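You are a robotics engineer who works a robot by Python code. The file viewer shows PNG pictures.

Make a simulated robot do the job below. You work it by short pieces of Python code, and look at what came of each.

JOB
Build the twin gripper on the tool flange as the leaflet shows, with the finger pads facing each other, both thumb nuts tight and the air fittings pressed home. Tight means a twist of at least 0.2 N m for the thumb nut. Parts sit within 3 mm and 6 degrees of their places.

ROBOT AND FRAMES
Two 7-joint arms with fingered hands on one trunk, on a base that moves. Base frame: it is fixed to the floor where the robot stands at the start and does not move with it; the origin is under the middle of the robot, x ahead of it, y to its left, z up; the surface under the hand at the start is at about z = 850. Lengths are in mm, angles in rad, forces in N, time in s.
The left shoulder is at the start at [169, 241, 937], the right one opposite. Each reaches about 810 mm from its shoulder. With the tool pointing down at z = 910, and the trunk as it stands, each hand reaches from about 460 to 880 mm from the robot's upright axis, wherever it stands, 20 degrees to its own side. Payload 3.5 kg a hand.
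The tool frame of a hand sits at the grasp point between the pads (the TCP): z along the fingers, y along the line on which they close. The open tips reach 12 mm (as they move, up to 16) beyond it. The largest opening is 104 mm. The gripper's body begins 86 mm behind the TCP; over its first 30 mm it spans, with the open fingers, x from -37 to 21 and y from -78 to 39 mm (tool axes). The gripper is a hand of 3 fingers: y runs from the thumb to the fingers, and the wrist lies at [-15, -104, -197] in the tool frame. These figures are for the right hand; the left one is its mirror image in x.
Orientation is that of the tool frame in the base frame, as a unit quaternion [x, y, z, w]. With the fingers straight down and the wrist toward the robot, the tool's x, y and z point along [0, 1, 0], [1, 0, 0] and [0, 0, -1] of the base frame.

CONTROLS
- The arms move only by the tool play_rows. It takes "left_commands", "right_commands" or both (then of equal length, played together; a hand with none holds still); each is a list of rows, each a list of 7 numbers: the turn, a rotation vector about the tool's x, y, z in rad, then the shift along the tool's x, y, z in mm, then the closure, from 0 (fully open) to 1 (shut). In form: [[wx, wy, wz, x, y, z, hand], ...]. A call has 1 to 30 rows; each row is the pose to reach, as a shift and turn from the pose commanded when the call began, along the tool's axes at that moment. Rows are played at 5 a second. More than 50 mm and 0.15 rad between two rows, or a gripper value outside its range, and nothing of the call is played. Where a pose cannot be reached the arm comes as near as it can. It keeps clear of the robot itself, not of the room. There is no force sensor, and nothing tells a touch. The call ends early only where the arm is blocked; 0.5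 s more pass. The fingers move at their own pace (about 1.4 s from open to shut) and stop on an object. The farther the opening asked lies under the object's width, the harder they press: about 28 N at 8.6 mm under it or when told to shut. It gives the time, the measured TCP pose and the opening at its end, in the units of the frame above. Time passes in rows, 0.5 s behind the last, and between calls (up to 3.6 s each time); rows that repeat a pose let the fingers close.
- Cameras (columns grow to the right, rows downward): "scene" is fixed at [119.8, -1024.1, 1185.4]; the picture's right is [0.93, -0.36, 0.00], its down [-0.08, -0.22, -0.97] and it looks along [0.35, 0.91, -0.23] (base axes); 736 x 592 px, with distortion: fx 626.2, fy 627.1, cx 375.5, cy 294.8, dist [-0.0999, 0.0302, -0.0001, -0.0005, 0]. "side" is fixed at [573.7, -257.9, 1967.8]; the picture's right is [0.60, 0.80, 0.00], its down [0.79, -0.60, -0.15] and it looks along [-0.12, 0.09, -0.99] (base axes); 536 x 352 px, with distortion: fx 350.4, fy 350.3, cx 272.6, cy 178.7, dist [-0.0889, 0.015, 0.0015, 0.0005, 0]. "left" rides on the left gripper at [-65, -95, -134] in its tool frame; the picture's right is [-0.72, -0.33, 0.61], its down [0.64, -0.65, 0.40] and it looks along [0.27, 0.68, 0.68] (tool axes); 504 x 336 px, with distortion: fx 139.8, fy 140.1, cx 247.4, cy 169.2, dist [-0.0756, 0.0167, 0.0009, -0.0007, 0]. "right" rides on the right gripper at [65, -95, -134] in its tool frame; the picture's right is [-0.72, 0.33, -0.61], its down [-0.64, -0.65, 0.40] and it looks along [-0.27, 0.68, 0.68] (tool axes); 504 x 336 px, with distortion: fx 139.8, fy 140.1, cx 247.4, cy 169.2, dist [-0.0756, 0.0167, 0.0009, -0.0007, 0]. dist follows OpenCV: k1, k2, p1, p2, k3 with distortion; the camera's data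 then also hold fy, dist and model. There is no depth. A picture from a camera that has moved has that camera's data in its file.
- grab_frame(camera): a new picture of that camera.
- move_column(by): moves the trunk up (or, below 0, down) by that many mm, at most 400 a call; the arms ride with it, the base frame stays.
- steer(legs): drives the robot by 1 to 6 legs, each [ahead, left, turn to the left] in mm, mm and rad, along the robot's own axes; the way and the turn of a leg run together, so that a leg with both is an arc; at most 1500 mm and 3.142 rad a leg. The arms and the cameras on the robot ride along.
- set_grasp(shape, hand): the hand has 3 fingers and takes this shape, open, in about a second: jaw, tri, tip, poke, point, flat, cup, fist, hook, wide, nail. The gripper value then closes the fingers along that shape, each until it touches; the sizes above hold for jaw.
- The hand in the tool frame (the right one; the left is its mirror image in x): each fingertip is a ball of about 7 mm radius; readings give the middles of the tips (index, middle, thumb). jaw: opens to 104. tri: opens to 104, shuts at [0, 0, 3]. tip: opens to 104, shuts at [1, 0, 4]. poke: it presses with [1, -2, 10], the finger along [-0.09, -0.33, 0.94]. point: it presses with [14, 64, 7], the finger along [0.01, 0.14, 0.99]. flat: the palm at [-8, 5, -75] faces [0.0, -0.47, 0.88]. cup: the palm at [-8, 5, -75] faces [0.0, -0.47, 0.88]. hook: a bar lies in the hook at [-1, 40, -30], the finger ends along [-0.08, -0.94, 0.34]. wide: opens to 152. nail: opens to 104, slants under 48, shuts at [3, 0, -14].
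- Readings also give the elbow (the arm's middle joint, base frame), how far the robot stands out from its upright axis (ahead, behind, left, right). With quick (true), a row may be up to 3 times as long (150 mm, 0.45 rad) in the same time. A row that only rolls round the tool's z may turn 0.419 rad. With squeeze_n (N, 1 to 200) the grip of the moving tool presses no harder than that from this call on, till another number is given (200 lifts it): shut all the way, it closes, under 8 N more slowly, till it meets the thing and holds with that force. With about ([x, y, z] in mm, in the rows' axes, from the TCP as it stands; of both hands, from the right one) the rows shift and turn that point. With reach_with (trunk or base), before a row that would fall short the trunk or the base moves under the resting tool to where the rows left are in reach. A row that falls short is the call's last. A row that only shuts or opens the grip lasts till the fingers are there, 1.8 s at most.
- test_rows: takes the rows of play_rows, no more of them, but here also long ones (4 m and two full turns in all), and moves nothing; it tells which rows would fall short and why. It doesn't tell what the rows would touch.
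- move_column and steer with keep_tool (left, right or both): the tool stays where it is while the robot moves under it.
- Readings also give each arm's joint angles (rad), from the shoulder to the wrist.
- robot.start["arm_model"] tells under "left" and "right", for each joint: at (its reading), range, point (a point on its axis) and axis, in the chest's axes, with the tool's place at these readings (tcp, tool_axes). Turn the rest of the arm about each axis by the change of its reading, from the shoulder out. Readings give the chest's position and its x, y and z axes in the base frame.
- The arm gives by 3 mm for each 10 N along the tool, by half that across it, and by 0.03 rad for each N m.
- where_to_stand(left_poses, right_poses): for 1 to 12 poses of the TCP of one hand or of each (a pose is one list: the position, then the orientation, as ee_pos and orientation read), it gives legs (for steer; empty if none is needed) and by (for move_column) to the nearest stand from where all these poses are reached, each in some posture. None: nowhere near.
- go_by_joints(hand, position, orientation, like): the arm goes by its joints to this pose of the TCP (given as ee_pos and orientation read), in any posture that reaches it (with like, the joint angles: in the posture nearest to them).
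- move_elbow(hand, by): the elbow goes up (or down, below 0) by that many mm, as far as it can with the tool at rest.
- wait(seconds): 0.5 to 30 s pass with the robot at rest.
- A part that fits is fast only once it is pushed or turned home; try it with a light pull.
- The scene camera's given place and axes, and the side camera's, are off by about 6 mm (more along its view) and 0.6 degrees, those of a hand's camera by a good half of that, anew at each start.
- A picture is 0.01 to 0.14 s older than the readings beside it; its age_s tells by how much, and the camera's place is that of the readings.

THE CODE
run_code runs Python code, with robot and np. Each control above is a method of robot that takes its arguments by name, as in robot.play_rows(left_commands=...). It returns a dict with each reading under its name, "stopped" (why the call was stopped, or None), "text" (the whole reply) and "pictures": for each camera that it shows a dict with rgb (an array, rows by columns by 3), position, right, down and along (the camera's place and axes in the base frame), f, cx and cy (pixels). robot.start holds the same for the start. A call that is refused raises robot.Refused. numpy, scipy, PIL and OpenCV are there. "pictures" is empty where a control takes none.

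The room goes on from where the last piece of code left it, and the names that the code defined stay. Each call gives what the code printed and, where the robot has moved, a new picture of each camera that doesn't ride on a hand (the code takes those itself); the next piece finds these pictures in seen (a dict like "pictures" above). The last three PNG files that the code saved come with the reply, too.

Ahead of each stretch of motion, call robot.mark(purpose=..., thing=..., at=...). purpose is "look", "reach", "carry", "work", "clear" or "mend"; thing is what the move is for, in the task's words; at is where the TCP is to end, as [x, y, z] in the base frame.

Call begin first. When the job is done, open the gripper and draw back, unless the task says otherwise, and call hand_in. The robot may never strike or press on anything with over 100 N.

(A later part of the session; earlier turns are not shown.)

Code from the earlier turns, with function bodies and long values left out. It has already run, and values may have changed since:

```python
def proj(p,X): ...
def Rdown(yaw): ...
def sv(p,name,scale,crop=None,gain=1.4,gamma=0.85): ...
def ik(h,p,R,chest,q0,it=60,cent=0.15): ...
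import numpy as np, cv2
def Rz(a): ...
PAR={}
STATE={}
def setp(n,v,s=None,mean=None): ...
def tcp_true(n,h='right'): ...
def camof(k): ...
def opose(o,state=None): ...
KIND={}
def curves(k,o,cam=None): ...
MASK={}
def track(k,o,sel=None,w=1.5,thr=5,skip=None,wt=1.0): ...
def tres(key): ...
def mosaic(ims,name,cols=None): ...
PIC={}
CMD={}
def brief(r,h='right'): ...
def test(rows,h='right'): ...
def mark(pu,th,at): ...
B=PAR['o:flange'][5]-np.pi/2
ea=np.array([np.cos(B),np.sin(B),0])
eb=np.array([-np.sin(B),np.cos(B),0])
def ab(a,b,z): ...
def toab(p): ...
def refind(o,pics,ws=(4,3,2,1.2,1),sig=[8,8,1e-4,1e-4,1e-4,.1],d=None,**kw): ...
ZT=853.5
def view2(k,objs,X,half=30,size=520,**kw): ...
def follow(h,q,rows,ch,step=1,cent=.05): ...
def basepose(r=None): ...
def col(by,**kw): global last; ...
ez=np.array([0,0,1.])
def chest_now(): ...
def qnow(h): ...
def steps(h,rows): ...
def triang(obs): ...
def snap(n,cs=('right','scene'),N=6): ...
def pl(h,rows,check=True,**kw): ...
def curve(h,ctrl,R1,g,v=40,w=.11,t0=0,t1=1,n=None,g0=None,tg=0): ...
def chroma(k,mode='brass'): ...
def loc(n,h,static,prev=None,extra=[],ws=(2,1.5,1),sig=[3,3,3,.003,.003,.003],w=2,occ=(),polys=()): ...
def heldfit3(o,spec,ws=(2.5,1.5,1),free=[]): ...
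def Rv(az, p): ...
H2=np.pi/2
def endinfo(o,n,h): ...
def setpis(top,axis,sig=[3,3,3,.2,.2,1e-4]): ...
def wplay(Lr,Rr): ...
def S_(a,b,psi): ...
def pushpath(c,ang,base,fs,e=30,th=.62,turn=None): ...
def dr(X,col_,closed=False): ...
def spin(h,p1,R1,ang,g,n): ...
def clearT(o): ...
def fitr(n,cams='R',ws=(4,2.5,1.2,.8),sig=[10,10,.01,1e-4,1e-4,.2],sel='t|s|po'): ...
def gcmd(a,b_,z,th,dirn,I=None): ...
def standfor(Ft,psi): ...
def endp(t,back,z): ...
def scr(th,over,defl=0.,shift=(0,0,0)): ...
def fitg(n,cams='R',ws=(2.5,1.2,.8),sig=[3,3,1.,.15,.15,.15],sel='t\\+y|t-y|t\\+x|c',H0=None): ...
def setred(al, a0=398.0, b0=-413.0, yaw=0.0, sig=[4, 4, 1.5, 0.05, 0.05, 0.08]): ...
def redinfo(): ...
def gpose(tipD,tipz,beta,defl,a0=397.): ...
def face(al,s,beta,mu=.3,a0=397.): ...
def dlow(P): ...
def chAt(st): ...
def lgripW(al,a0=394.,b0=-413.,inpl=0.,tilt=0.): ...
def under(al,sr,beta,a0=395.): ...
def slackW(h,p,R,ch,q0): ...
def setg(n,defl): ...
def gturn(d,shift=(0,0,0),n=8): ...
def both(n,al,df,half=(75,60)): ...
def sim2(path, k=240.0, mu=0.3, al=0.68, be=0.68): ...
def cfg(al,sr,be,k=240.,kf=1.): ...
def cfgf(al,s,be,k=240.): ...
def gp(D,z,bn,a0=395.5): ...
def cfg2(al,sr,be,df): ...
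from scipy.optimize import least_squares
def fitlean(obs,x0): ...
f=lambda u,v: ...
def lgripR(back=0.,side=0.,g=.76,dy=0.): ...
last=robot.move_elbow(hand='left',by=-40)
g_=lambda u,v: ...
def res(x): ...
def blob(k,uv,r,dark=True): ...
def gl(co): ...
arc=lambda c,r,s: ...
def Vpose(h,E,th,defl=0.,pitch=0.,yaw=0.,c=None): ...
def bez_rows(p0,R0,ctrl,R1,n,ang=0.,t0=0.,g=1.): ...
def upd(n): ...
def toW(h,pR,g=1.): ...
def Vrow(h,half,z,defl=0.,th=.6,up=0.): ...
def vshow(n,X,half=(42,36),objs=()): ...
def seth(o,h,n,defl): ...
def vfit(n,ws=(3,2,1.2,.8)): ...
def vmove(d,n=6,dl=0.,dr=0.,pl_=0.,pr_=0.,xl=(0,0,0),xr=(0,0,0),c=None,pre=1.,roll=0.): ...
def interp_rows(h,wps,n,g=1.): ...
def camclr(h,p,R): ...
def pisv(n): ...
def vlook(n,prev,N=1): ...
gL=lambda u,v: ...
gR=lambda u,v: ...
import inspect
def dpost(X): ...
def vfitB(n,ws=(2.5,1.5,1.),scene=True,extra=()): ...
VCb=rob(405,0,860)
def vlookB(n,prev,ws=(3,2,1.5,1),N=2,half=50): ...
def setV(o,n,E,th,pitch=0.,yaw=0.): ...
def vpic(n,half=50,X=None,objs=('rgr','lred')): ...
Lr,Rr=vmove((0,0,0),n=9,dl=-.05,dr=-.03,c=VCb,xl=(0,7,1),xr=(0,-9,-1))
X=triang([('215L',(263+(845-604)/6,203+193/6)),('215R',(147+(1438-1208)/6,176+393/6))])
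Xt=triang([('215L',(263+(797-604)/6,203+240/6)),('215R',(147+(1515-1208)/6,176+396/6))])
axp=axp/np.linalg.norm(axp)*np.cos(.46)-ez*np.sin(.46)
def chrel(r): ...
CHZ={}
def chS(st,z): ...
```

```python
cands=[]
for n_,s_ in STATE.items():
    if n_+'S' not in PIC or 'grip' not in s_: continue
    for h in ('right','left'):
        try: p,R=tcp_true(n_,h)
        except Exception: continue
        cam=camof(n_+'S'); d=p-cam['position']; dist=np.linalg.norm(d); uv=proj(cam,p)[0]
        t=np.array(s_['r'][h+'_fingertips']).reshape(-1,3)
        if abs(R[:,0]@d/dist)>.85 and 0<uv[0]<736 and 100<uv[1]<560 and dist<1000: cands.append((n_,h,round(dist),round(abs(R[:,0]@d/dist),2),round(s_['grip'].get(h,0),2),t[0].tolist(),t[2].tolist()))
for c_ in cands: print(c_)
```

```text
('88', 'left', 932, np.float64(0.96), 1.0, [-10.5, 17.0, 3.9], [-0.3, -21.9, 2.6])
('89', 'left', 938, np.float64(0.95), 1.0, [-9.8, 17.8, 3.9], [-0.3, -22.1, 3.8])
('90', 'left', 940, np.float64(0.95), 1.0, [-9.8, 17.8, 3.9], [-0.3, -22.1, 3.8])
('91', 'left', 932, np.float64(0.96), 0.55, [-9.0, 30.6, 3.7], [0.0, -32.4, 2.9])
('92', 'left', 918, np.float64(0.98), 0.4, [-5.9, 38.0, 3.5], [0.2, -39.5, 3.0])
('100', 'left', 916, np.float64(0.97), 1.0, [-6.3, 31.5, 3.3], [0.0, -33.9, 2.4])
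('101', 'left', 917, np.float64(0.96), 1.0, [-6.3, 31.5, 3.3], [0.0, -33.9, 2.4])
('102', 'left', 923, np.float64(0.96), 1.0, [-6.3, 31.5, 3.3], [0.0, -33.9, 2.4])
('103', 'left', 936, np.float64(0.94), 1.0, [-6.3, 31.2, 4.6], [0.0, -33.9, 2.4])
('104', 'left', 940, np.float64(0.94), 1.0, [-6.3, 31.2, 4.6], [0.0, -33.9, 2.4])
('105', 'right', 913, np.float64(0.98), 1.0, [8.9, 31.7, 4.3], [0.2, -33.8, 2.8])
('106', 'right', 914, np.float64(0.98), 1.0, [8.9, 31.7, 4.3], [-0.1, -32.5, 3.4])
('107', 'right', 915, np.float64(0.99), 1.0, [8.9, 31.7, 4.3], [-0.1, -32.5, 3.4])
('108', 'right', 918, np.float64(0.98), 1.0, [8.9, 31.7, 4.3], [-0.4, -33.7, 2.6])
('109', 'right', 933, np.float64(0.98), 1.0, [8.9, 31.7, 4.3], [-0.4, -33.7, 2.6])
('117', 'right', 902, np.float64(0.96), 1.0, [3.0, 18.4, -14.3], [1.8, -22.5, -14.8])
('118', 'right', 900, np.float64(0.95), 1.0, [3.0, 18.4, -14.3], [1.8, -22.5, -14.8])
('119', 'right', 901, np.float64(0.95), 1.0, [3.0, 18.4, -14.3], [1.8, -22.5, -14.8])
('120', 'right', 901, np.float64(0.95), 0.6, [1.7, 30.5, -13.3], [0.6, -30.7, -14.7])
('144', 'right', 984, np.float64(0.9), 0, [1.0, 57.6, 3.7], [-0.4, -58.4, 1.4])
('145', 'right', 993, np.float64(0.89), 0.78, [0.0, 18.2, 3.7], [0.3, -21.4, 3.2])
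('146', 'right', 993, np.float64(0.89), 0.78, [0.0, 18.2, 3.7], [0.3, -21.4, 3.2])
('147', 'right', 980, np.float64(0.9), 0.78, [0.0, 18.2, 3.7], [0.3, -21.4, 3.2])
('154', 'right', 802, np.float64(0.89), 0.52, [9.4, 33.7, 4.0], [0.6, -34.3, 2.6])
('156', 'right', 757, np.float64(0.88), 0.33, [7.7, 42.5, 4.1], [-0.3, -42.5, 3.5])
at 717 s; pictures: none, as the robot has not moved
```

```python
def toolgrid(n,h,c='S',gain=2.6,size=620,half=65):
    k=n+c; p,R=tcp_true(n,h); cam=camof(k); X=p+R@[0,-10,-55]; uv=proj(cam,X)[0]; cr=(int(uv[0]-half),int(uv[1]-half),int(uv[0]+half),int(uv[1]+half)); s=size/(2*half)
    im=sv(PIC[k],None,s,cr,gain,.7).copy()
    for y in range(-80,81,20):
        for z in range(-140,21,20):
            u=(proj(cam,p+R@[0,y,z])[0]-cr[:2]+.5)*s; cv2.drawMarker(im,tuple(map(int,u)),(255,255,0) if y and z else (255,0,0),cv2.MARKER_CROSS,7,1)
    cv2.putText(im,k+str(np.array(STATE[n]['r'][h+'_fingertips'])[[0,2],1]),(4,14),0,.5,(255,255,0),1); return im
print([(n_,np.array(s_['r']['right_fingertips'])[[0,2],1].tolist(),round(float(abs(tcp_true(n_)[1][:,0]@eb)),2)) for n_,s_ in STATE.items() if n_.isdigit() and 120<int(n_)<160 and n_+'S' in PIC])
mosaic([toolgrid('88','left'),toolgrid('107','right'),toolgrid('146','right')],'a.png')
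```

```text
[('121', [28.7, -29.3], 0.72), ('122', [28.7, -29.3], 0.72), ('123', [28.7, -29.3], 0.62), ('124', [19.4, -20.6], 0.61), ('125', [18.8, -21.5], 0.89), ('126', [19.2, -21.5], 0.89), ('127', [30.2, -30.7], 0.89), ('128', [59.5, -57.4], 0.87), ('131', [6.8, -8.8], 0.89), ('132', [6.8, -8.8], 0.89), ('133', [6.8, -8.8], 0.89), ('134', [20.3, -22.7], 0.89), ('135', [21.8, -22.8], 1.0), ('136', [21.8, -22.8], 1.0), ('137', [1.9, -7.8], 0.75), ('138', [1.9, -7.8], 0.75), ('139', [1.5, -2.8], 0.69), ('140', [1.5, -2.8], 0.69), ('141', [40.9, -40.9], 0.03), ('142', [24.9, -18.7], 0.03), ('143', [33.0, -32.9], 0.03), ('144', [57.6, -58.4], 1.0), ('145', [18.2, -21.4], 1.0), ('146', [18.2, -21.4], 1.0), ('147', [18.2, -21.4], 1.0), ('148', [19.2, -18.8], 0.0), ('149', [38.4, -40.3], 0.0), ('150', [33.7, -31.7], 0.0), ('151', [33.7, -33.2], 0.0), ('152', [33.7, -34.3], 0.9), ('153', [33.7, -34.3], 0.9), ('154', [33.7, -34.3], 0.99), ('156', [42.5, -42.5], 0.99), ('157', [42.5, -42.5], 0.71), ('158', [22.4, -23.8], 0.71), ('159', [3.2, -8.8], 0.71)]
at 717 s; pictures: a.png
```

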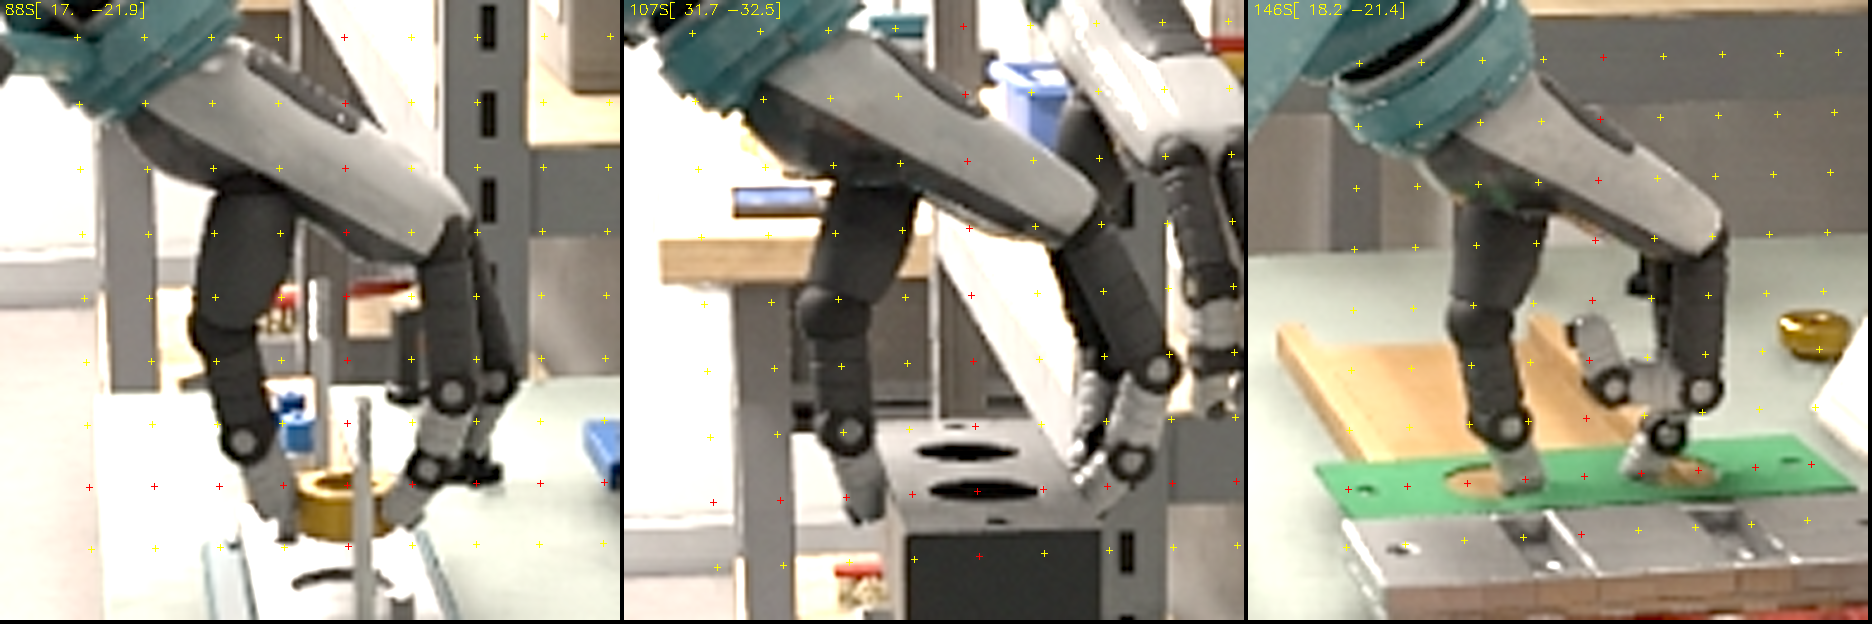

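```python
b_,Z_=basepose()
Lr=interp_rows('left',[(CMD['left'][0]+Z_@[4,10,10],CMD['left'][1]),(CMD['left'][0]+Z_@[25,20,60],CMD['left'][1])],6)
Rr=interp_rows('right',[(CMD['right'][0]+Z_@[0,-12,10],CMD['right'][1]),(CMD['right'][0]+Z_@[0,-60,60],CMD['right'][1])],6)
mark('mend','draw the plates away from the piston',Lr[-1][0])
wplay(Lr,Rr)
col(-317,keep_tool='both'); print(last['stopped'])
snap('216',('right','left','scene'),N=2)
mosaic([sv(PIC['216L'],None,1.9),sv(PIC['216R'],None,1.9)],'a.png')
```

```text
t 718.3 L [[-5.3, 5.0, 2.9], [9.7, 4.6, 3.6], [2.7, -5.0, 1.2]] R [[9.3, 1.0, 3.1], [-10.2, 1.9, 3.8], [-0.7, -4.3, 0.7]] [[0.3, -1.4, -0.6], [-2.4, 0.6, -0.6]]
dz -316.20000000000005 [-336.0, 418.0]
t=723.5 stop=None pos=[ 361.2 -558.2 1040.2] yaw=-1.832 tilt=[0.124 0.448] gap=0.0 tips=[[8.7, 0.4, 2.6], [-9.5, 2.0, 2.4], [-0.7, -4.3, 0.7]]
  q=[1.396, 0.731, -1.173, 2.08, 1.449, -2.011, 2.902] elbow=[193.3, -775.9, 1187.5] chest=[35.8, -309.7, 1243.7] base=[0.1, -304.8, -0.215]
  read-cmd=[-2.2  0.7  0.5] rot=[ 0.008  0.003 -0.014]
t=723.5 stop=None pos=[ 468.9 -269.5 1047.1] yaw=1.305 tilt=[-0.095 -0.494] gap=0.3 tips=[[-5.3, 5.0, 2.9], [9.7, 4.6, 3.6], [2.2, -5.6, 1.5]]
  q=[1.388, 0.572, -1.129, 1.892, 1.346, -2.009, 2.756] elbow=[389.1, 2.1, 1180.4] chest=[35.8, -309.7, 1243.7] base=[0.1, -304.8, -0.215]
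  read-cmd=[ 0.9 -1.7  1.7] rot=[ 0.015 -0.006  0.001]
[525.0, 240.0, 452.0, 492.0]
None
at 724 s; pictures: scene, side, a.png
```

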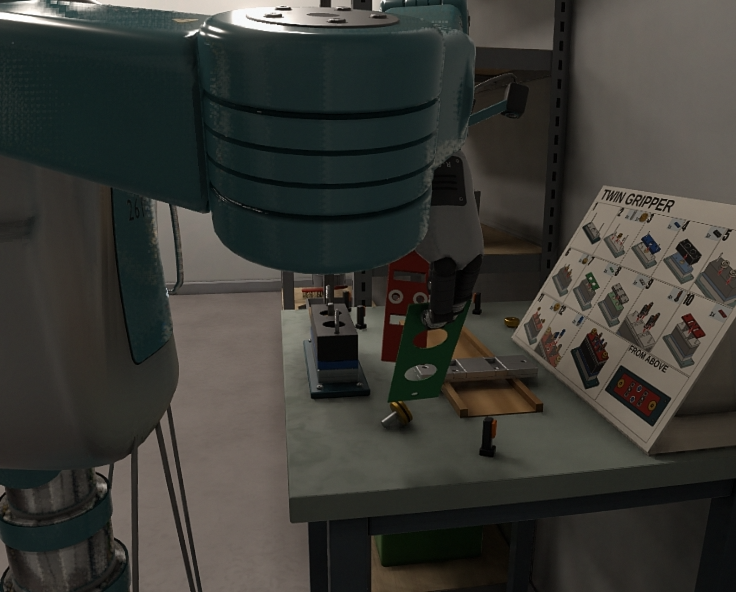

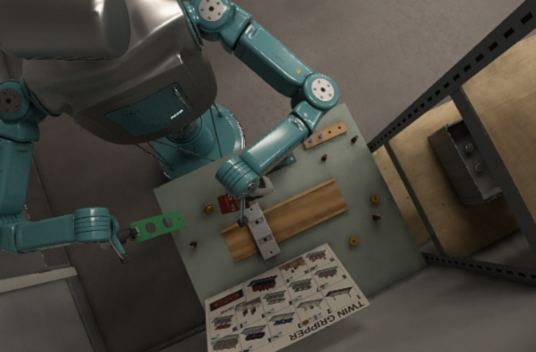

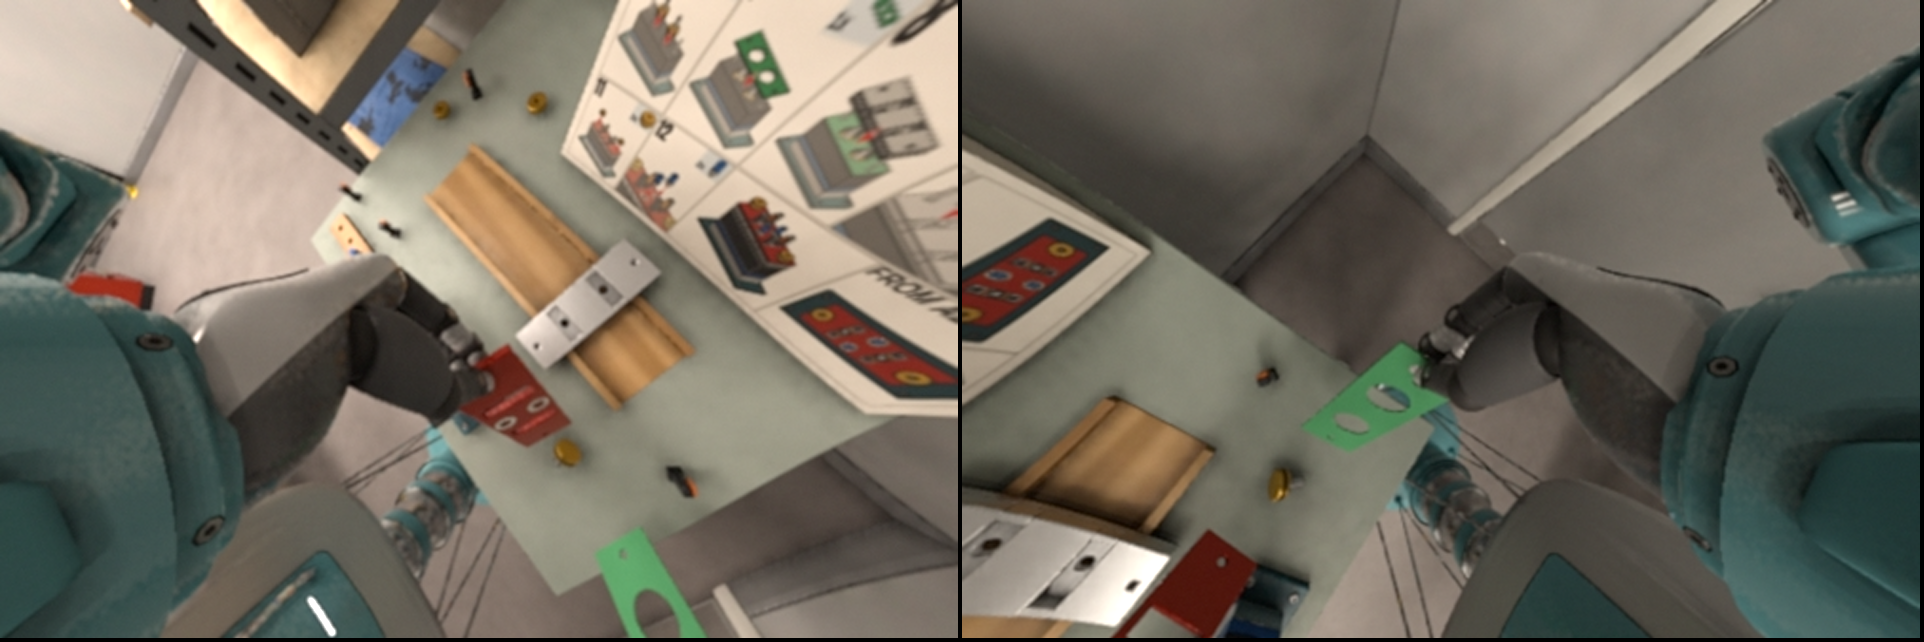

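```python
n='216'
loc(n,'left',{'grey':{'sel':'t|h'}},prev='215'); loc(n,'right',{'grey':{'sel':'t|h'}},prev='215')
setp('o:lred',PAR['o:lred'],[4,4,.7,.15,.15,.15]); heldfit3('lred',{'216L':'t|po','216R':'t\\+x|t-y|t\\+y|h'},ws=(4,3,2,1.2,1)); endinfo('lred',n,'left')
setp('o:rgr',PAR['o:rgr'],[4,4,.7,.15,.15,.15]); heldfit3('rgr',{'216R':'t|c','216S':'t|c'},ws=(3,2,1.2,1)); endinfo('rgr',n,'right')
Xp=ab(472,-291,868)
mosaic([view2('216L',['lred'],opose('lred',n)[0],half=45,size=600),view2('216R',['lred','rgr'],Xp,half=70,size=600),view2('216S',['fp'],Xp,half=25,size=600)],'a.png')
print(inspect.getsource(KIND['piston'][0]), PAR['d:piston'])
c_=chest_now()
for p,R in [(ab(560,-480,1100),Rv(H2,1.0)),(ab(560,-480,1100),Rv(H2,.8)),(ab(580,-470,1090),Rv(H2-.3,.9)),(ab(600,-450,1090),Rv(H2+.2,.9))]:
    q,e,m,pts=ik('right',p,R,c_,qnow('right')); print(round(e),q.round(2),m.min().round(2),toab(pts[3]).round(),proj(camof('216S'),pts[3]-60*ez).round(),proj(camof('216S'),p+R@[0,-30,155]).round())
```

```text
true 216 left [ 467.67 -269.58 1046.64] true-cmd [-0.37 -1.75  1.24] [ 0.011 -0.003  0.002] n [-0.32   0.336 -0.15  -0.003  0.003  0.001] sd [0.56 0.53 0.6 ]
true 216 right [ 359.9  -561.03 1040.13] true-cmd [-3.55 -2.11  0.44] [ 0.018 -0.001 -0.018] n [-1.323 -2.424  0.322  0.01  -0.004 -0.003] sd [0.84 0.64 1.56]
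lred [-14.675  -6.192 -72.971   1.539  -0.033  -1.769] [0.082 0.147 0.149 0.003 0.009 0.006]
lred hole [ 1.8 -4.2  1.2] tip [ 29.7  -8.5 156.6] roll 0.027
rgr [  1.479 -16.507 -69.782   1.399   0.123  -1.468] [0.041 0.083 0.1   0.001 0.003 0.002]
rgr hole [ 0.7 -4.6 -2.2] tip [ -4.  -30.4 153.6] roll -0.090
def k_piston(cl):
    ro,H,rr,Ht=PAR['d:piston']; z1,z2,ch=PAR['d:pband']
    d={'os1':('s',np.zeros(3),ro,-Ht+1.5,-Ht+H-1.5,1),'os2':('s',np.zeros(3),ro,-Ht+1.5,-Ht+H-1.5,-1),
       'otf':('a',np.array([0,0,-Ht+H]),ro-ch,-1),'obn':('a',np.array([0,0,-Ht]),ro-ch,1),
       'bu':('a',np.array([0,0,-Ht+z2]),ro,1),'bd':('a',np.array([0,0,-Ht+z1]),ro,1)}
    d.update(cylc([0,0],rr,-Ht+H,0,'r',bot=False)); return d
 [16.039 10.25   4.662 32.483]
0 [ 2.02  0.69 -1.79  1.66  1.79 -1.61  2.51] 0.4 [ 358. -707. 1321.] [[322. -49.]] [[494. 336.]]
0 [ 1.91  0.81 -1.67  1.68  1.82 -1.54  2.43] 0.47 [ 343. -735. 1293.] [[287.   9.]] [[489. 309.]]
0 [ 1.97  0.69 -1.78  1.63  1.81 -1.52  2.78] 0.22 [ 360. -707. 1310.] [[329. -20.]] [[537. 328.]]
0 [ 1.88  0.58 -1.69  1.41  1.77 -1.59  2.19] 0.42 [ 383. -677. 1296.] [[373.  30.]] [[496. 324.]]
at 724 s; pictures: a.png
```

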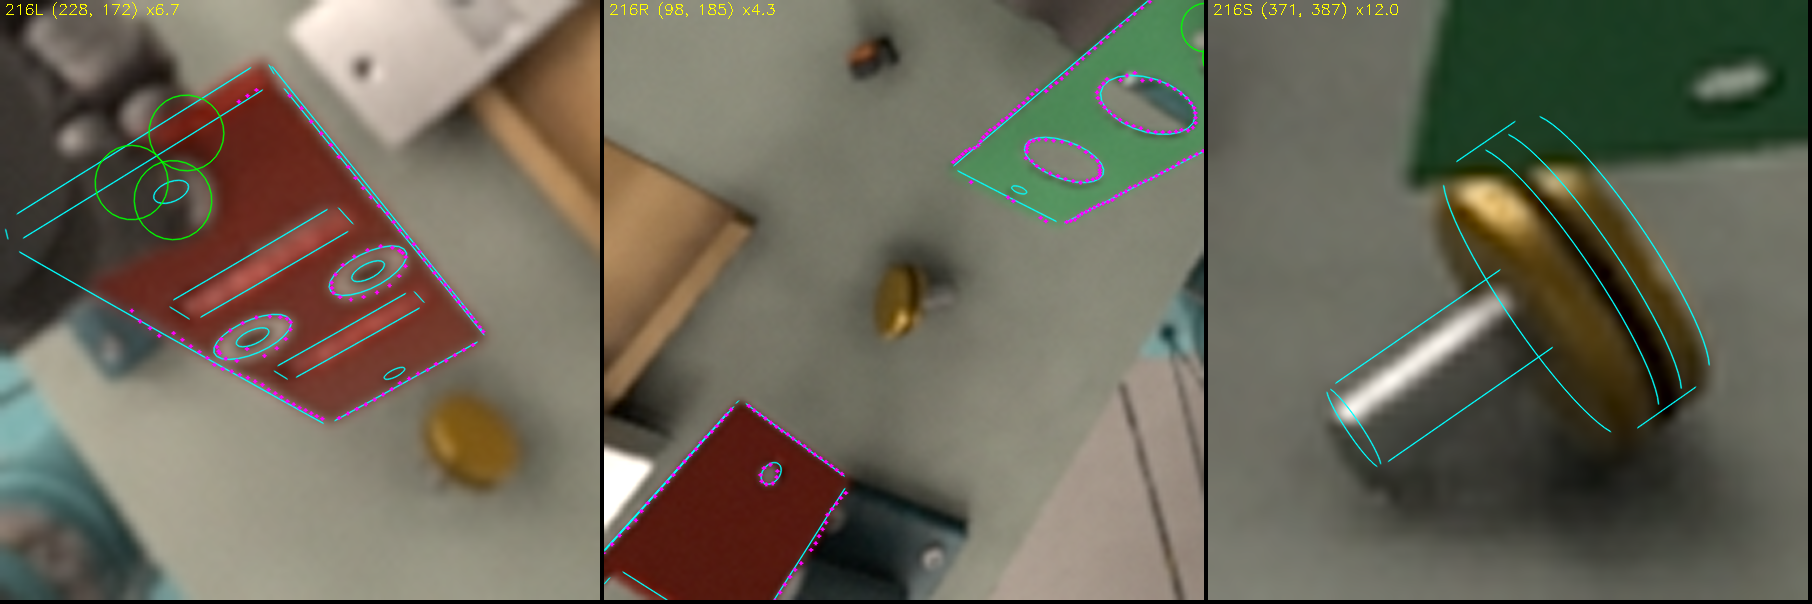

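```python
RL1=Rv(-H2+.18,.45)
Lr=curve('left',[ab(560,-150,1050),ab(609,-50,1010),ab(609,-38,980)],RL1,1.,v=22,w=.07,t0=.1,t1=.9)
n_=len(Lr); Rr=interp_rows('right',[(ab(580,-478,1095),Rv(H2,1.0))],n_)
print(n_,steps('left',Lr),steps('right',Rr))
pl_t=np.array([29.7,0,156.6])
print([toab(p+R@pl_t).round().tolist() for p,R,g in Lr])
F=follow('left',qnow('left'),Lr,chest_now()); print(F[-1][0].round(2),max(f[1] for f in F),min(f[2] for f in F))
mark('mend','lay the red cover down on the grey plate',Lr[-1][0])
wplay(Lr,Rr); brief(last,'left'); brief(last)
snap('217',('right','left','scene'),N=2)
n='217'; loc(n,'left',{'flange':{'sel':'Bt'},'black':{'sel':'t'},'grey':{'sel':'t|h'}},prev='216',occ=['lred'])
mosaic([view2('217L',['lred','grey'],ab(608,-150,890),half=70,size=600),view2('217R',['lred','grey'],ab(608,-150,890),half=70,size=600),view2('217S',['lred','grey'],ab(608,-150,890),half=70,size=600)],'a.png')
```

```text
12 (np.float64(16.232304488895643), np.float64(0.0697032211787382)) (np.float64(10.897328339069034), np.float64(0.009207582531263634))
[[494.0, -239.0, 911.0], [508.0, -234.0, 912.0], [522.0, -233.0, 914.0], [535.0, -230.0, 917.0], [547.0, -226.0, 919.0], [559.0, -221.0, 921.0], [570.0, -216.0, 923.0], [580.0, -209.0, 924.0], [590.0, -202.0, 926.0], [599.0, -195.0, 926.0], [604.0, -186.0, 919.0], [605.0, -182.0, 912.0]]
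[ 1.3   0.97 -1.28  1.41  1.77 -1.27  2.1 ] 3.8657704262548816e-13 0.24645002638096614
t 726.4 L [[-4.5, 3.8, 3.3], [9.7, 5.1, 3.4], [2.2, -5.6, 1.5]] R [[8.7, 0.4, 2.6], [-9.5, 2.0, 2.4], [-0.7, -4.3, 0.7]] [[-0.6, -0.1, 2.4], [-3.1, -1.2, -0.8]]
t=726.4 stop=None pos=[ 586.4 -166.8  982.4] yaw=1.526 tilt=[-0.024 -0.89 ] gap=0.4 tips=[[-4.5, 3.8, 3.3], [9.7, 5.1, 3.4], [2.2, -5.6, 1.5]]
  q=[1.208, 0.939, -1.105, 1.431, 1.669, -1.354, 2.142] elbow=[335.1, 105.3, 1158.3] chest=[35.2, -309.7, 1241.1] base=[0.2, -304.8, -0.215]
  read-cmd=[-0.6 -0.1  2.4] rot=[ 0.022 -0.008  0.004]
  TEXT: left joints allow a turn about the tool's z of: [1.222, -1.047] | right joints allow a turn about the tool's z of: [0.873, -4.887]
t=726.4 stop=None pos=[ 461.9 -591.7 1094.2] yaw=-1.803 tilt=[0.126 0.532] gap=0.0 tips=[[8.7, 0.4, 2.6], [-9.5, 2.0, 2.4], [-0.7, -4.3, 0.7]]
  q=[1.763, 0.665, -1.447, 1.574, 1.604, -1.806, 2.498] elbow=[216.9, -765.5, 1263.7] chest=[35.2, -309.7, 1241.1] base=[0.2, -304.8, -0.215]
  read-cmd=[-3.1 -1.2 -0.8] rot=[ 0.007 -0.002 -0.018]
  TEXT: left joints allow a turn about the tool's z of: [1.222, -1.047] | right joints allow a turn about the tool's z of: [0.873, -4.887]
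true 217 left [ 586.08 -168.5   984.83] true-cmd [-0.89 -1.79  4.83] [ 0.019 -0.001  0.002] n [-0.527 -1.233  2.156 -0.003  0.005 -0.   ] sd [0.51 0.54 0.43]
at 726 s; pictures: scene, side, a.png
```

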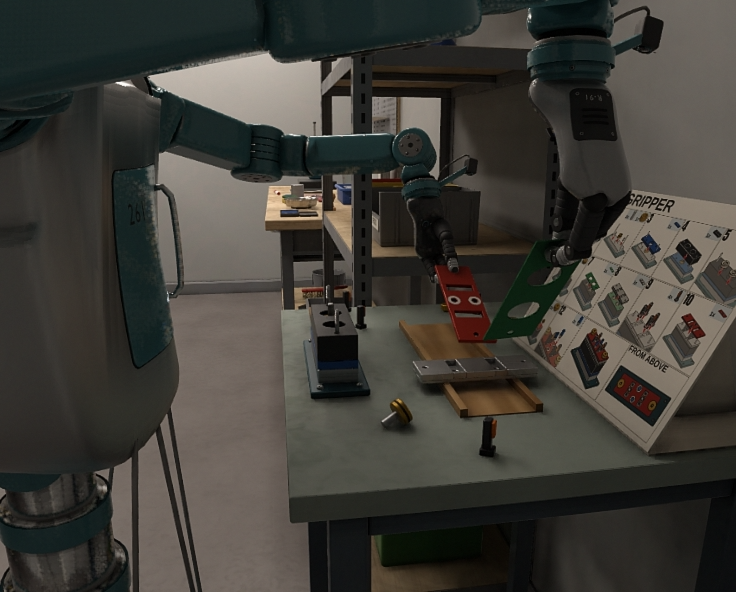

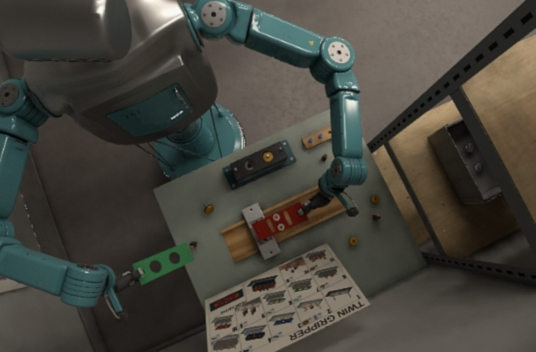

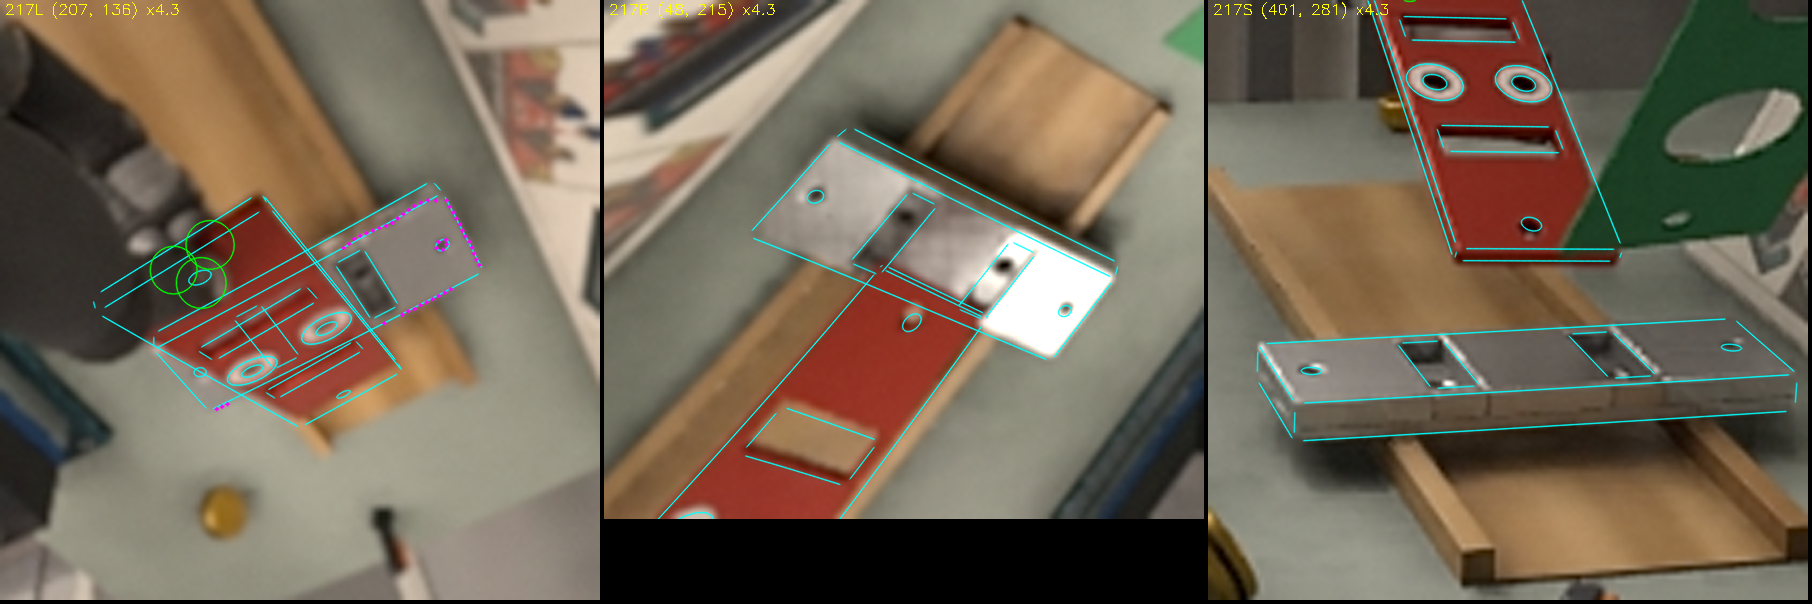

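```python
RL2=Rv(-H2+.18,.40)
Lr=curve('left',[ab(611,-88,965),ab(611,-95,930),ab(611,-95,885)],RL2,1.,v=12,w=.07)
pl('left',Lr)
snap('218',('right','left','scene'),N=2)
n='218'; loc(n,'left',{'flange':{'sel':'Bt'},'black':{'sel':'t'}},prev='217',occ=['lred'])
mosaic([view2('218L',['lred','grey'],ab(608,-150,890),half=70,size=600),view2('218R',['grey'],ab(608,-150,890),half=70,size=600),view2('218S',['grey'],ab(608,-150,890),half=70,size=600)],'a.png')
```

```text
t=729.3 stop=None pos=[ 579.  -221.2  888.1] yaw=1.538 tilt=[-0.035 -0.915] gap=0.3 tips=[[-5.1, 5.0, 3.4], [9.9, 4.6, 4.7], [2.2, -5.6, 1.5]]
  q=[1.04, 0.784, -1.127, 1.318, 1.604, -1.152, 2.089] elbow=[340.2, 69.7, 1112.1] chest=[35.1, -309.5, 1241.1] base=[0.2, -304.8, -0.215]
  read-cmd=[2.2 1.6 3.1] rot=[ 0.013  0.002 -0.003]
  TEXT: left joints allow a turn about the tool's z of: [1.222, -0.873]
true 218 left [ 574.63 -223.55  889.08] true-cmd [-2.16 -0.72  4.08] [ 0.01   0.008 -0.004] n [-3.35  -2.59   1.152 -0.002  0.005 -0.001] sd [0.48 0.64 0.55]
at 729 s; pictures: scene, side, a.png
```

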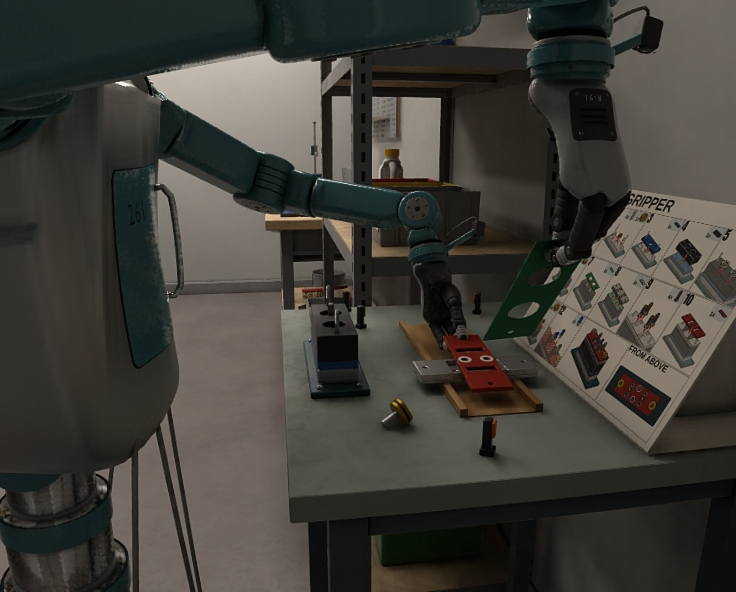

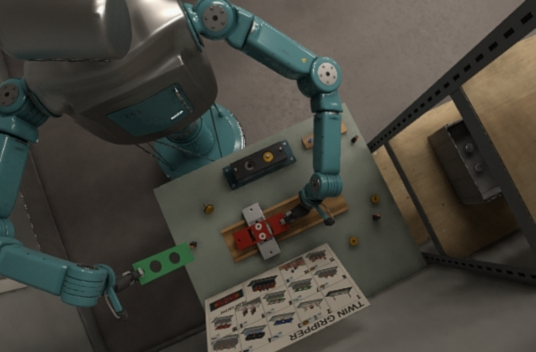

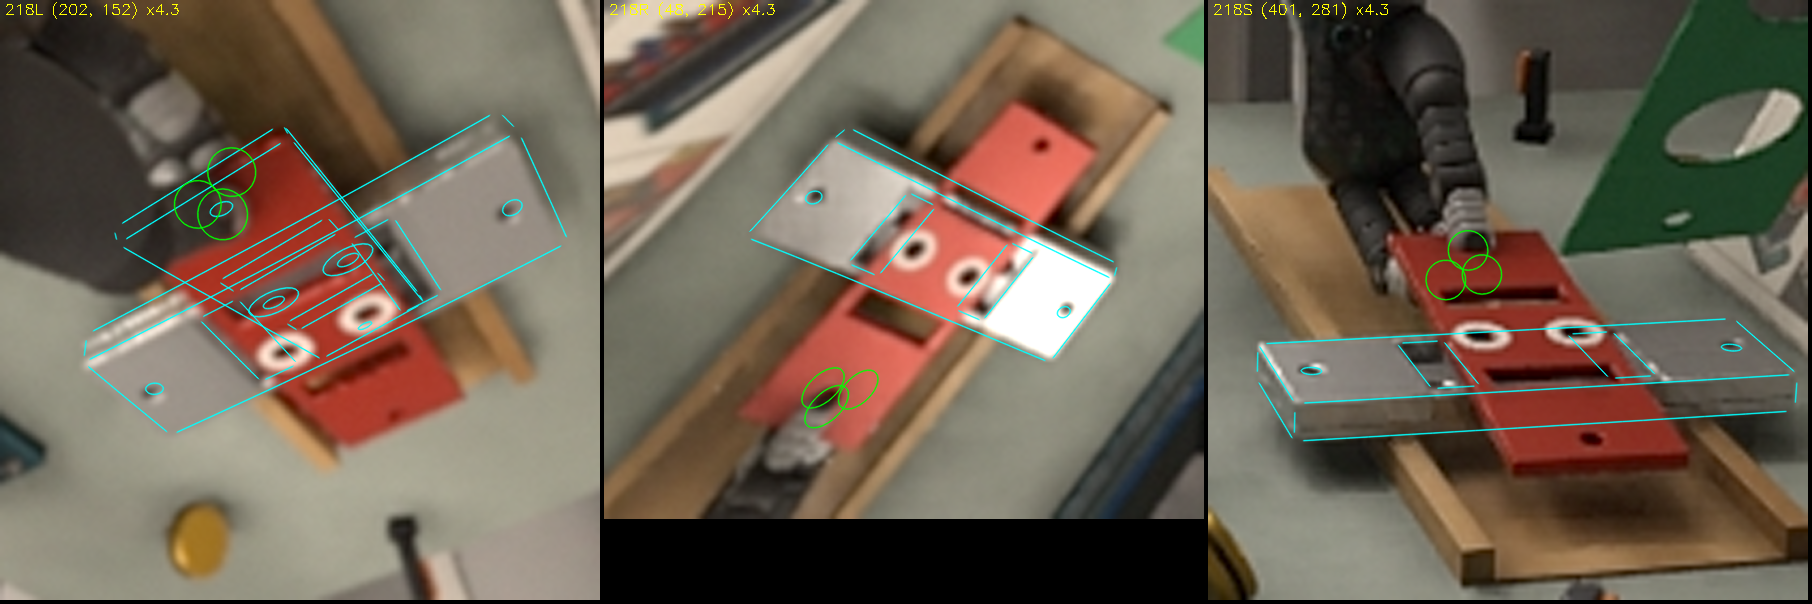

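```python
p0,R0=CMD['left']
rows=[(p0,R0,.9),(p0-1*ez,R0,.83),(p0-2*ez,R0,.77),(p0-2*ez+4*eb,R0,.77),(p0-2*ez+13*eb,R0,.77),(p0-1*ez+24*eb,R0,.77),(p0+8*ez+36*eb,R0,.77),(p0+25*ez+44*eb,R0,.77)]
mark('mend','let go of the red cover',rows[-1][0])
pl('left',rows)
snap('219',('right','left','scene'),N=3)
n='219'; loc(n,'left',{'flange':{'sel':'Bt'},'black':{'sel':'t'}},prev='218')
setp('o:red',np.r_[ab(608,-168,882.7),0,0,B+H2],[8,8,1e-4,1e-4,1e-4,.1])
mosaic([view2('219L',['red','grey'],ab(608,-150,890),half=70,size=600),view2('219R',['red','grey'],ab(608,-150,890),half=70,size=600),view2('219S',['red','grey'],ab(608,-150,890),half=70,size=600)],'a.png')
```

```text
t=732.4 stop=None pos=[ 586.7 -179.4  914.1] yaw=1.528 tilt=[-0.028 -0.914] gap=26.9 tips=[[-8.2, 19.0, 4.5], [9.3, 20.7, 3.8], [0.7, -20.0, 1.8]]
  q=[1.056, 0.867, -1.079, 1.318, 1.655, -1.22, 2.019] elbow=[330.1, 91.5, 1127.4] chest=[35.3, -309.6, 1241.1] base=[0.2, -304.8, -0.215]
  read-cmd=[0.5 0.4 4.1] rot=[ 0.016 -0.005  0.002]
  TEXT: left joints allow a turn about the tool's z of: [1.222, -0.873]
true 219 left [ 572.01 -185.43  909.05] true-cmd [-14.15  -5.59  -0.95] [0.013 0.001 0.   ] n [-14.846  -6.345  -4.27   -0.002   0.004  -0.   ] sd [0.38 0.73 0.61]
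at 732 s; pictures: scene, side, a.png
```

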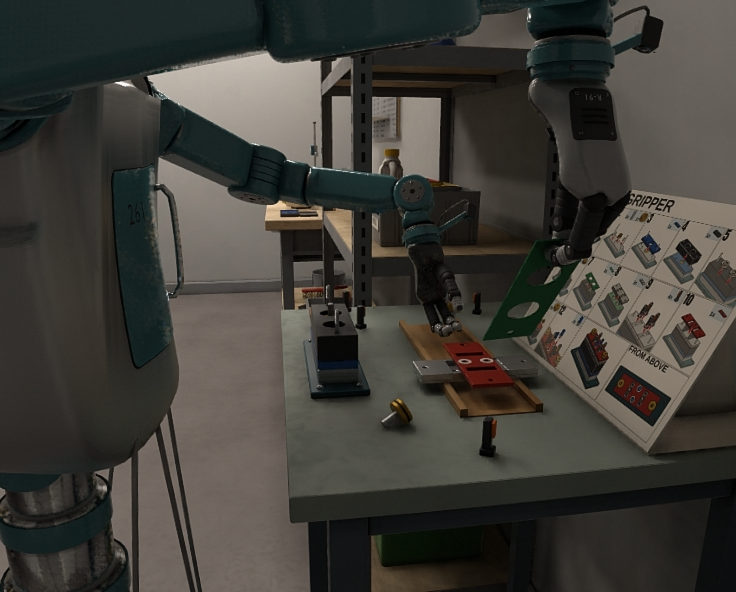

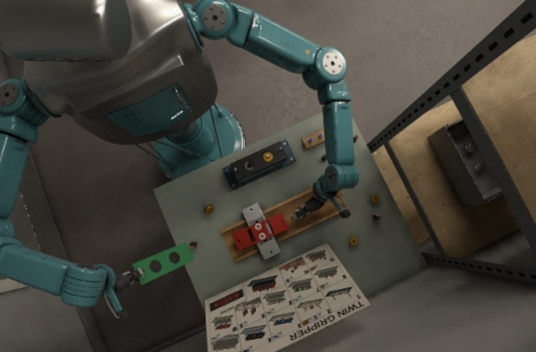

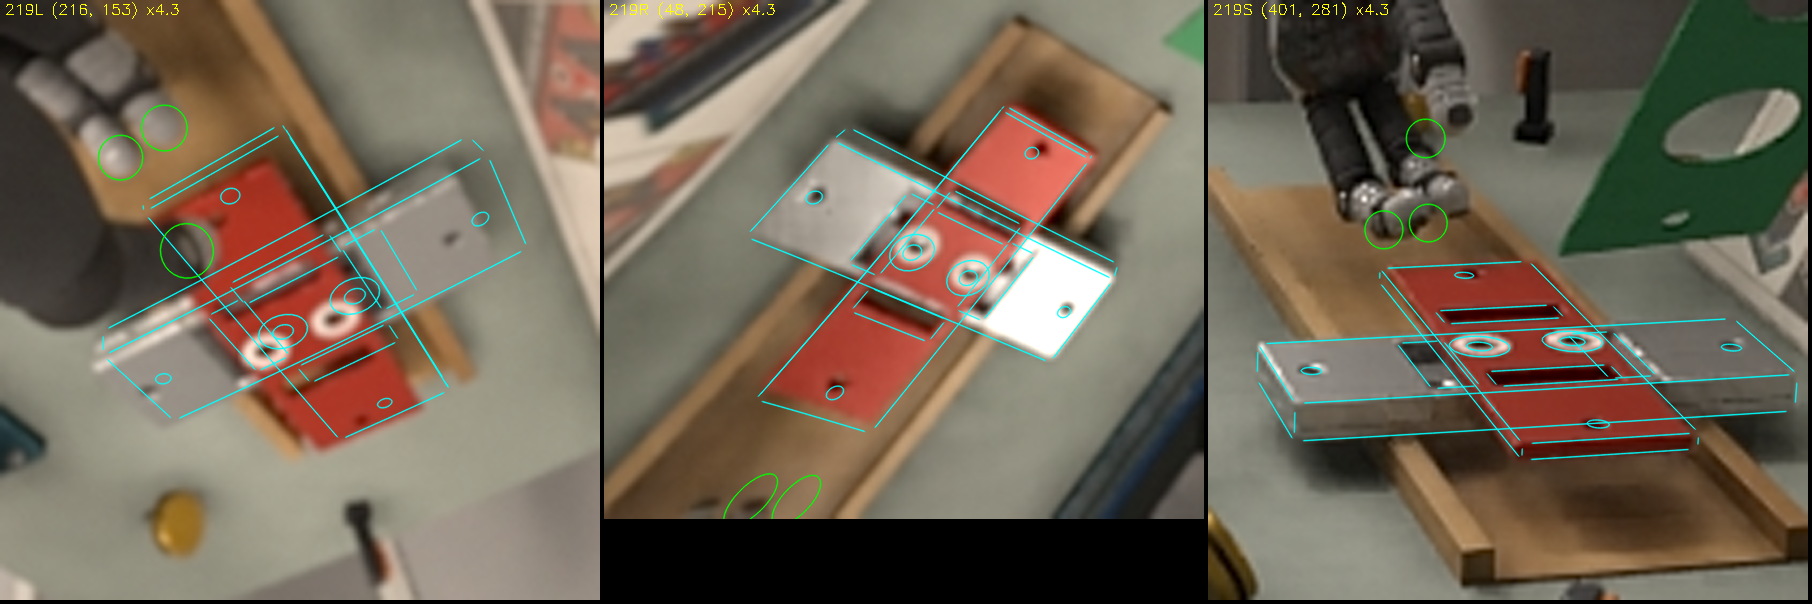

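```python
n='219'
setp('n:219:left',PAR['n:217:left']); loc(n,'left',{'grey':{'sel':'t|h'}},prev='217',occ=['red'])
loc(n,'right',{'grey':{'sel':'t|h'},'black':{'sel':'t'}},prev='216',occ=['red','rgr'])
refind('red',['219L','219R','219S'],sel='t|po|h')
# lying piston: 3 unknowns (a, b, heading); rim and rod tip on the bench
TILT=np.arctan((16.04-.8-4.66)/(32.48-10.25+.5))
def pispose(v):
    d=ea*np.cos(v[2])+eb*np.sin(v[2]); ax=-d*np.cos(v[3])-ez*np.sin(v[3]); up=-d*np.sin(v[3])+ez*np.cos(v[3])
    P1=ab(v[0],v[1],ZT); return P1+15.7*up+22.23*ax,ax
def fitlying(v0,keys):
    v=np.array(v0,float)
    def put(v):
        top,ax=pispose(v); w=np.cross(ez,ax); w=w/np.linalg.norm(w)*np.arccos(ax[2]); PAR['o:fp'][:]=np.r_[top,w[0],w[1],0]
    for w in (2.5,1.5,1,1):
        put(v)
        for k,sel in keys.items(): track(k,'fp',sel=sel,w=w,thr=5)
        def res(x): put(x); return np.r_[np.concatenate([tres((k,'fp')) for k in keys]),(x[3]-TILT)/.02]
        r=least_squares(res,v,loss='soft_l1',f_scale=.7); v=r.x
    put(v); print('P1',v.round(3),'sd',np.sqrt(np.diag(np.linalg.inv(r.jac.T@r.jac))).round(3)); return v
for c in 'LRS': MASK.pop('219'+c,None)
vP=fitlying([479.5,-291,.27,TILT],{'219S':'os|obn|bu|bd|otf|rs',chroma('219R'):'os|obn',chroma('219L'):'os'})
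print([k for k in curves('219S','fp')[0]])
mosaic([view2('219'+c,['fp'],ab(472,-291,868),half=hh,size=600,gain=2) for c,hh in (('S',24),('R',16),('L',16))],'a.png')
```

```text
true 219 left [ 585.47 -183.61  912.11] true-cmd [-0.69 -3.77  2.11] [ 0.017  0.001 -0.001] n [-1.387 -4.528 -1.215  0.002  0.003 -0.002] sd [0.37 0.65 0.72]
true 219 right [ 460.87 -593.75 1093.06] true-cmd [-4.14 -3.28 -1.94] [ 0.017 -0.002 -0.02 ] n [-1.692 -1.755 -1.539  0.012 -0.003 -0.004] sd [1.02 0.58 0.88]
red [ 558.731 -293.588  882.7      0.       0.       1.326] [ 608.4 -168.   882.7] [0.09 0.19 0.   0.   0.   0.  ]
P1 [ 478.186 -291.401    0.349    0.454] sd [0.219 0.444 0.008 0.009]
['os1', 'os2', 'otf', 'obn', 'bu', 'bd', 'rs1', 'rs2', 'rtn', 'rtf']
at 732 s; pictures: a.png
```

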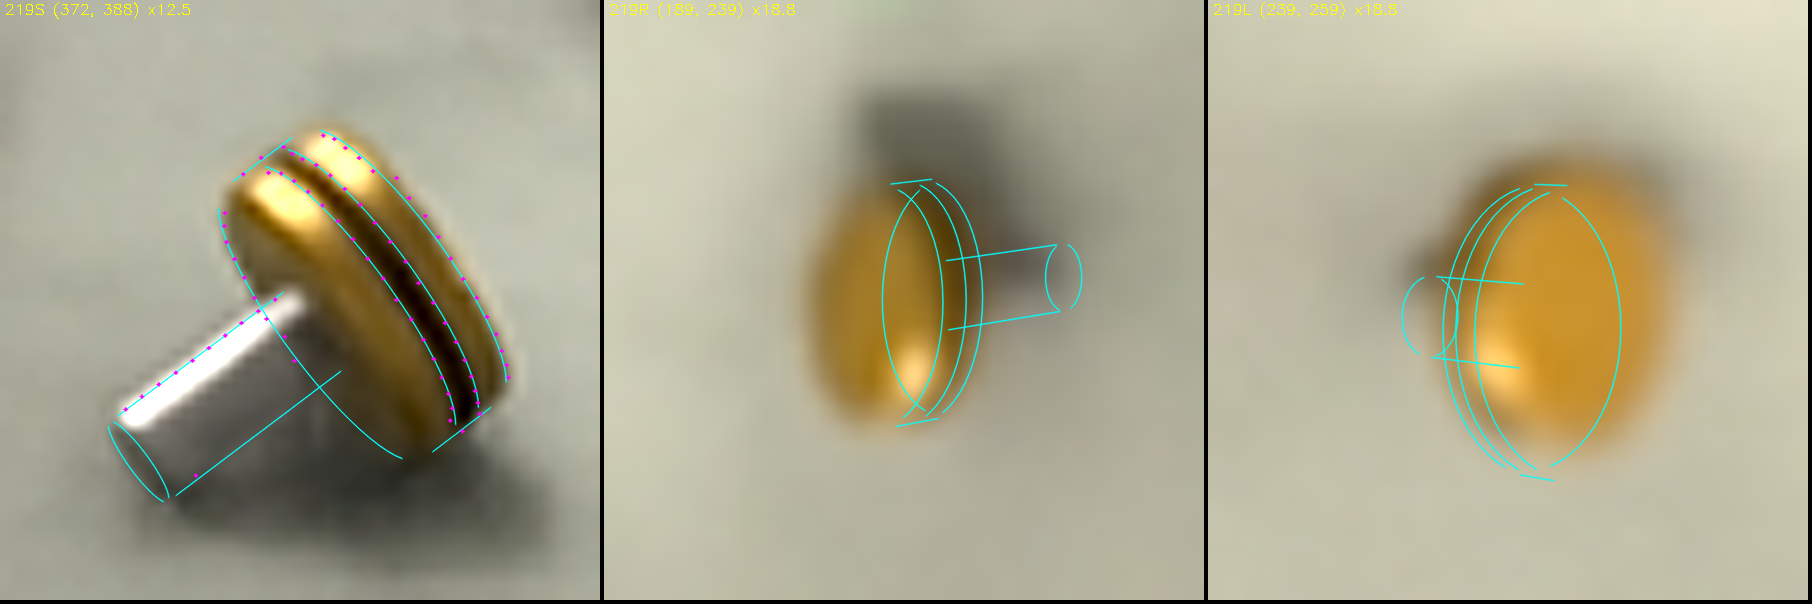

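```python
dP=ea*np.cos(.33)+eb*np.sin(.33); P1=ab(vP[0],vP[1],ZT); RT=Rdown(B+.33)
hov=P1-48.5*dP+48*ez
Lr=curve('left',[ab(600,-60,1010),ab(520,-260,1040),hov+70*ez,hov],RT,.72,v=32,w=.11,t0=.05,t1=.85)
print(len(Lr),steps('left',Lr),toab(hov))
F=follow('left',qnow('left'),Lr,chest_now())
for (p,R,g),f in zip(Lr,F): print(toab(p).round(),f[0].round(2),round(f[1],1),round(f[2],2),toab(f[3]).round())
print(test(Lr,'left'))
```

```text
22 (np.float64(19.04602590348662), np.float64(0.10557498085408522)) [ 432.3 -307.1  901.5]
[610. -52. 919.] [ 1.05  0.87 -1.06  1.33  1.67 -1.23  2.02] 0.0 0.78 [ 302.  160. 1126.]
[606. -59. 937.] [ 1.09  0.89 -1.08  1.4   1.64 -1.25  2.06] 0.0 0.75 [ 303.  164. 1135.]
[600. -69. 952.] [ 1.14  0.9  -1.11  1.47  1.59 -1.28  2.08] 0.0 0.72 [ 307.  164. 1145.]
[594. -82. 964.] [ 1.2   0.89 -1.16  1.55  1.54 -1.31  2.1 ] 0.0 0.7 [ 313.  164. 1154.]
[586. -96. 974.] [ 1.26  0.88 -1.2   1.62  1.5  -1.34  2.12] 0.0 0.67 [ 319.  161. 1163.]
[ 578. -112.  982.] [ 1.32  0.87 -1.26  1.69  1.45 -1.36  2.14] 0.0 0.65 [ 327.  157. 1172.]
[ 570. -128.  989.] [ 1.37  0.84 -1.31  1.75  1.41 -1.39  2.17] 0.0 0.62 [ 335.  151. 1180.]
[ 561. -144.  994.] [ 1.43  0.81 -1.36  1.81  1.36 -1.41  2.19] 0.0 0.59 [ 344.  143. 1189.]
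[ 551. -160.  997.] [ 1.48  0.76 -1.42  1.86  1.32 -1.44  2.21] 0.0 0.57 [ 354.  133. 1197.]
[ 541. -176.  999.] [ 1.52  0.72 -1.47  1.9   1.28 -1.47  2.23] 0.0 0.54 [ 365.  121. 1205.]
[ 531. -192. 1000.] [ 1.57  0.66 -1.52  1.94  1.24 -1.5   2.25] 0.0 0.51 [ 376.  107. 1213.]
[ 521. -208.  999.] [ 1.61  0.59 -1.58  1.98  1.2  -1.53  2.27] 0.0 0.48 [ 386.   90. 1221.]
[ 510. -224.  997.] [ 1.64  0.52 -1.63  2.    1.17 -1.56  2.29] 0.0 0.45 [ 396.   71. 1229.]
[ 499. -239.  993.] [ 1.67  0.45 -1.68  2.02  1.14 -1.58  2.31] 0.0 0.42 [ 405.   50. 1236.]
[ 488. -253.  988.] [ 1.7   0.37 -1.74  2.04  1.1  -1.61  2.32] 0.0 0.4 [ 412.   26. 1241.]
[ 476. -266.  980.] [ 1.71  0.28 -1.79  2.05  1.07 -1.64  2.34] 0.0 0.37 [ 418.    2. 1245.]
[ 465. -279.  971.] [ 1.72  0.19 -1.84  2.05  1.04 -1.67  2.34] 0.0 0.34 [ 422.  -24. 1246.]
[ 454. -289.  960.] [ 1.71  0.11 -1.89  2.04  1.   -1.7   2.34] 0.0 0.31 [ 424.  -49. 1242.]
[ 445. -298.  946.] [ 1.67  0.06 -1.91  2.03  0.96 -1.73  2.36] 0.0 0.28 [ 423.  -64. 1230.]
[ 437. -304.  929.] [ 1.61  0.03 -1.92  2.01  0.91 -1.75  2.37] 0.0 0.26 [ 422.  -72. 1211.]
[ 433. -307.  911.] [ 1.53  0.03 -1.92  1.98  0.84 -1.77  2.36] 0.0 0.24 [ 419.  -73. 1188.]
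[ 432. -307.  902.] [ 1.48  0.04 -1.91  1.97  0.79 -1.79  2.34] 0.0 0.22 [ 416.  -71. 1173.]
True
at 732 s; pictures: scene, side
```

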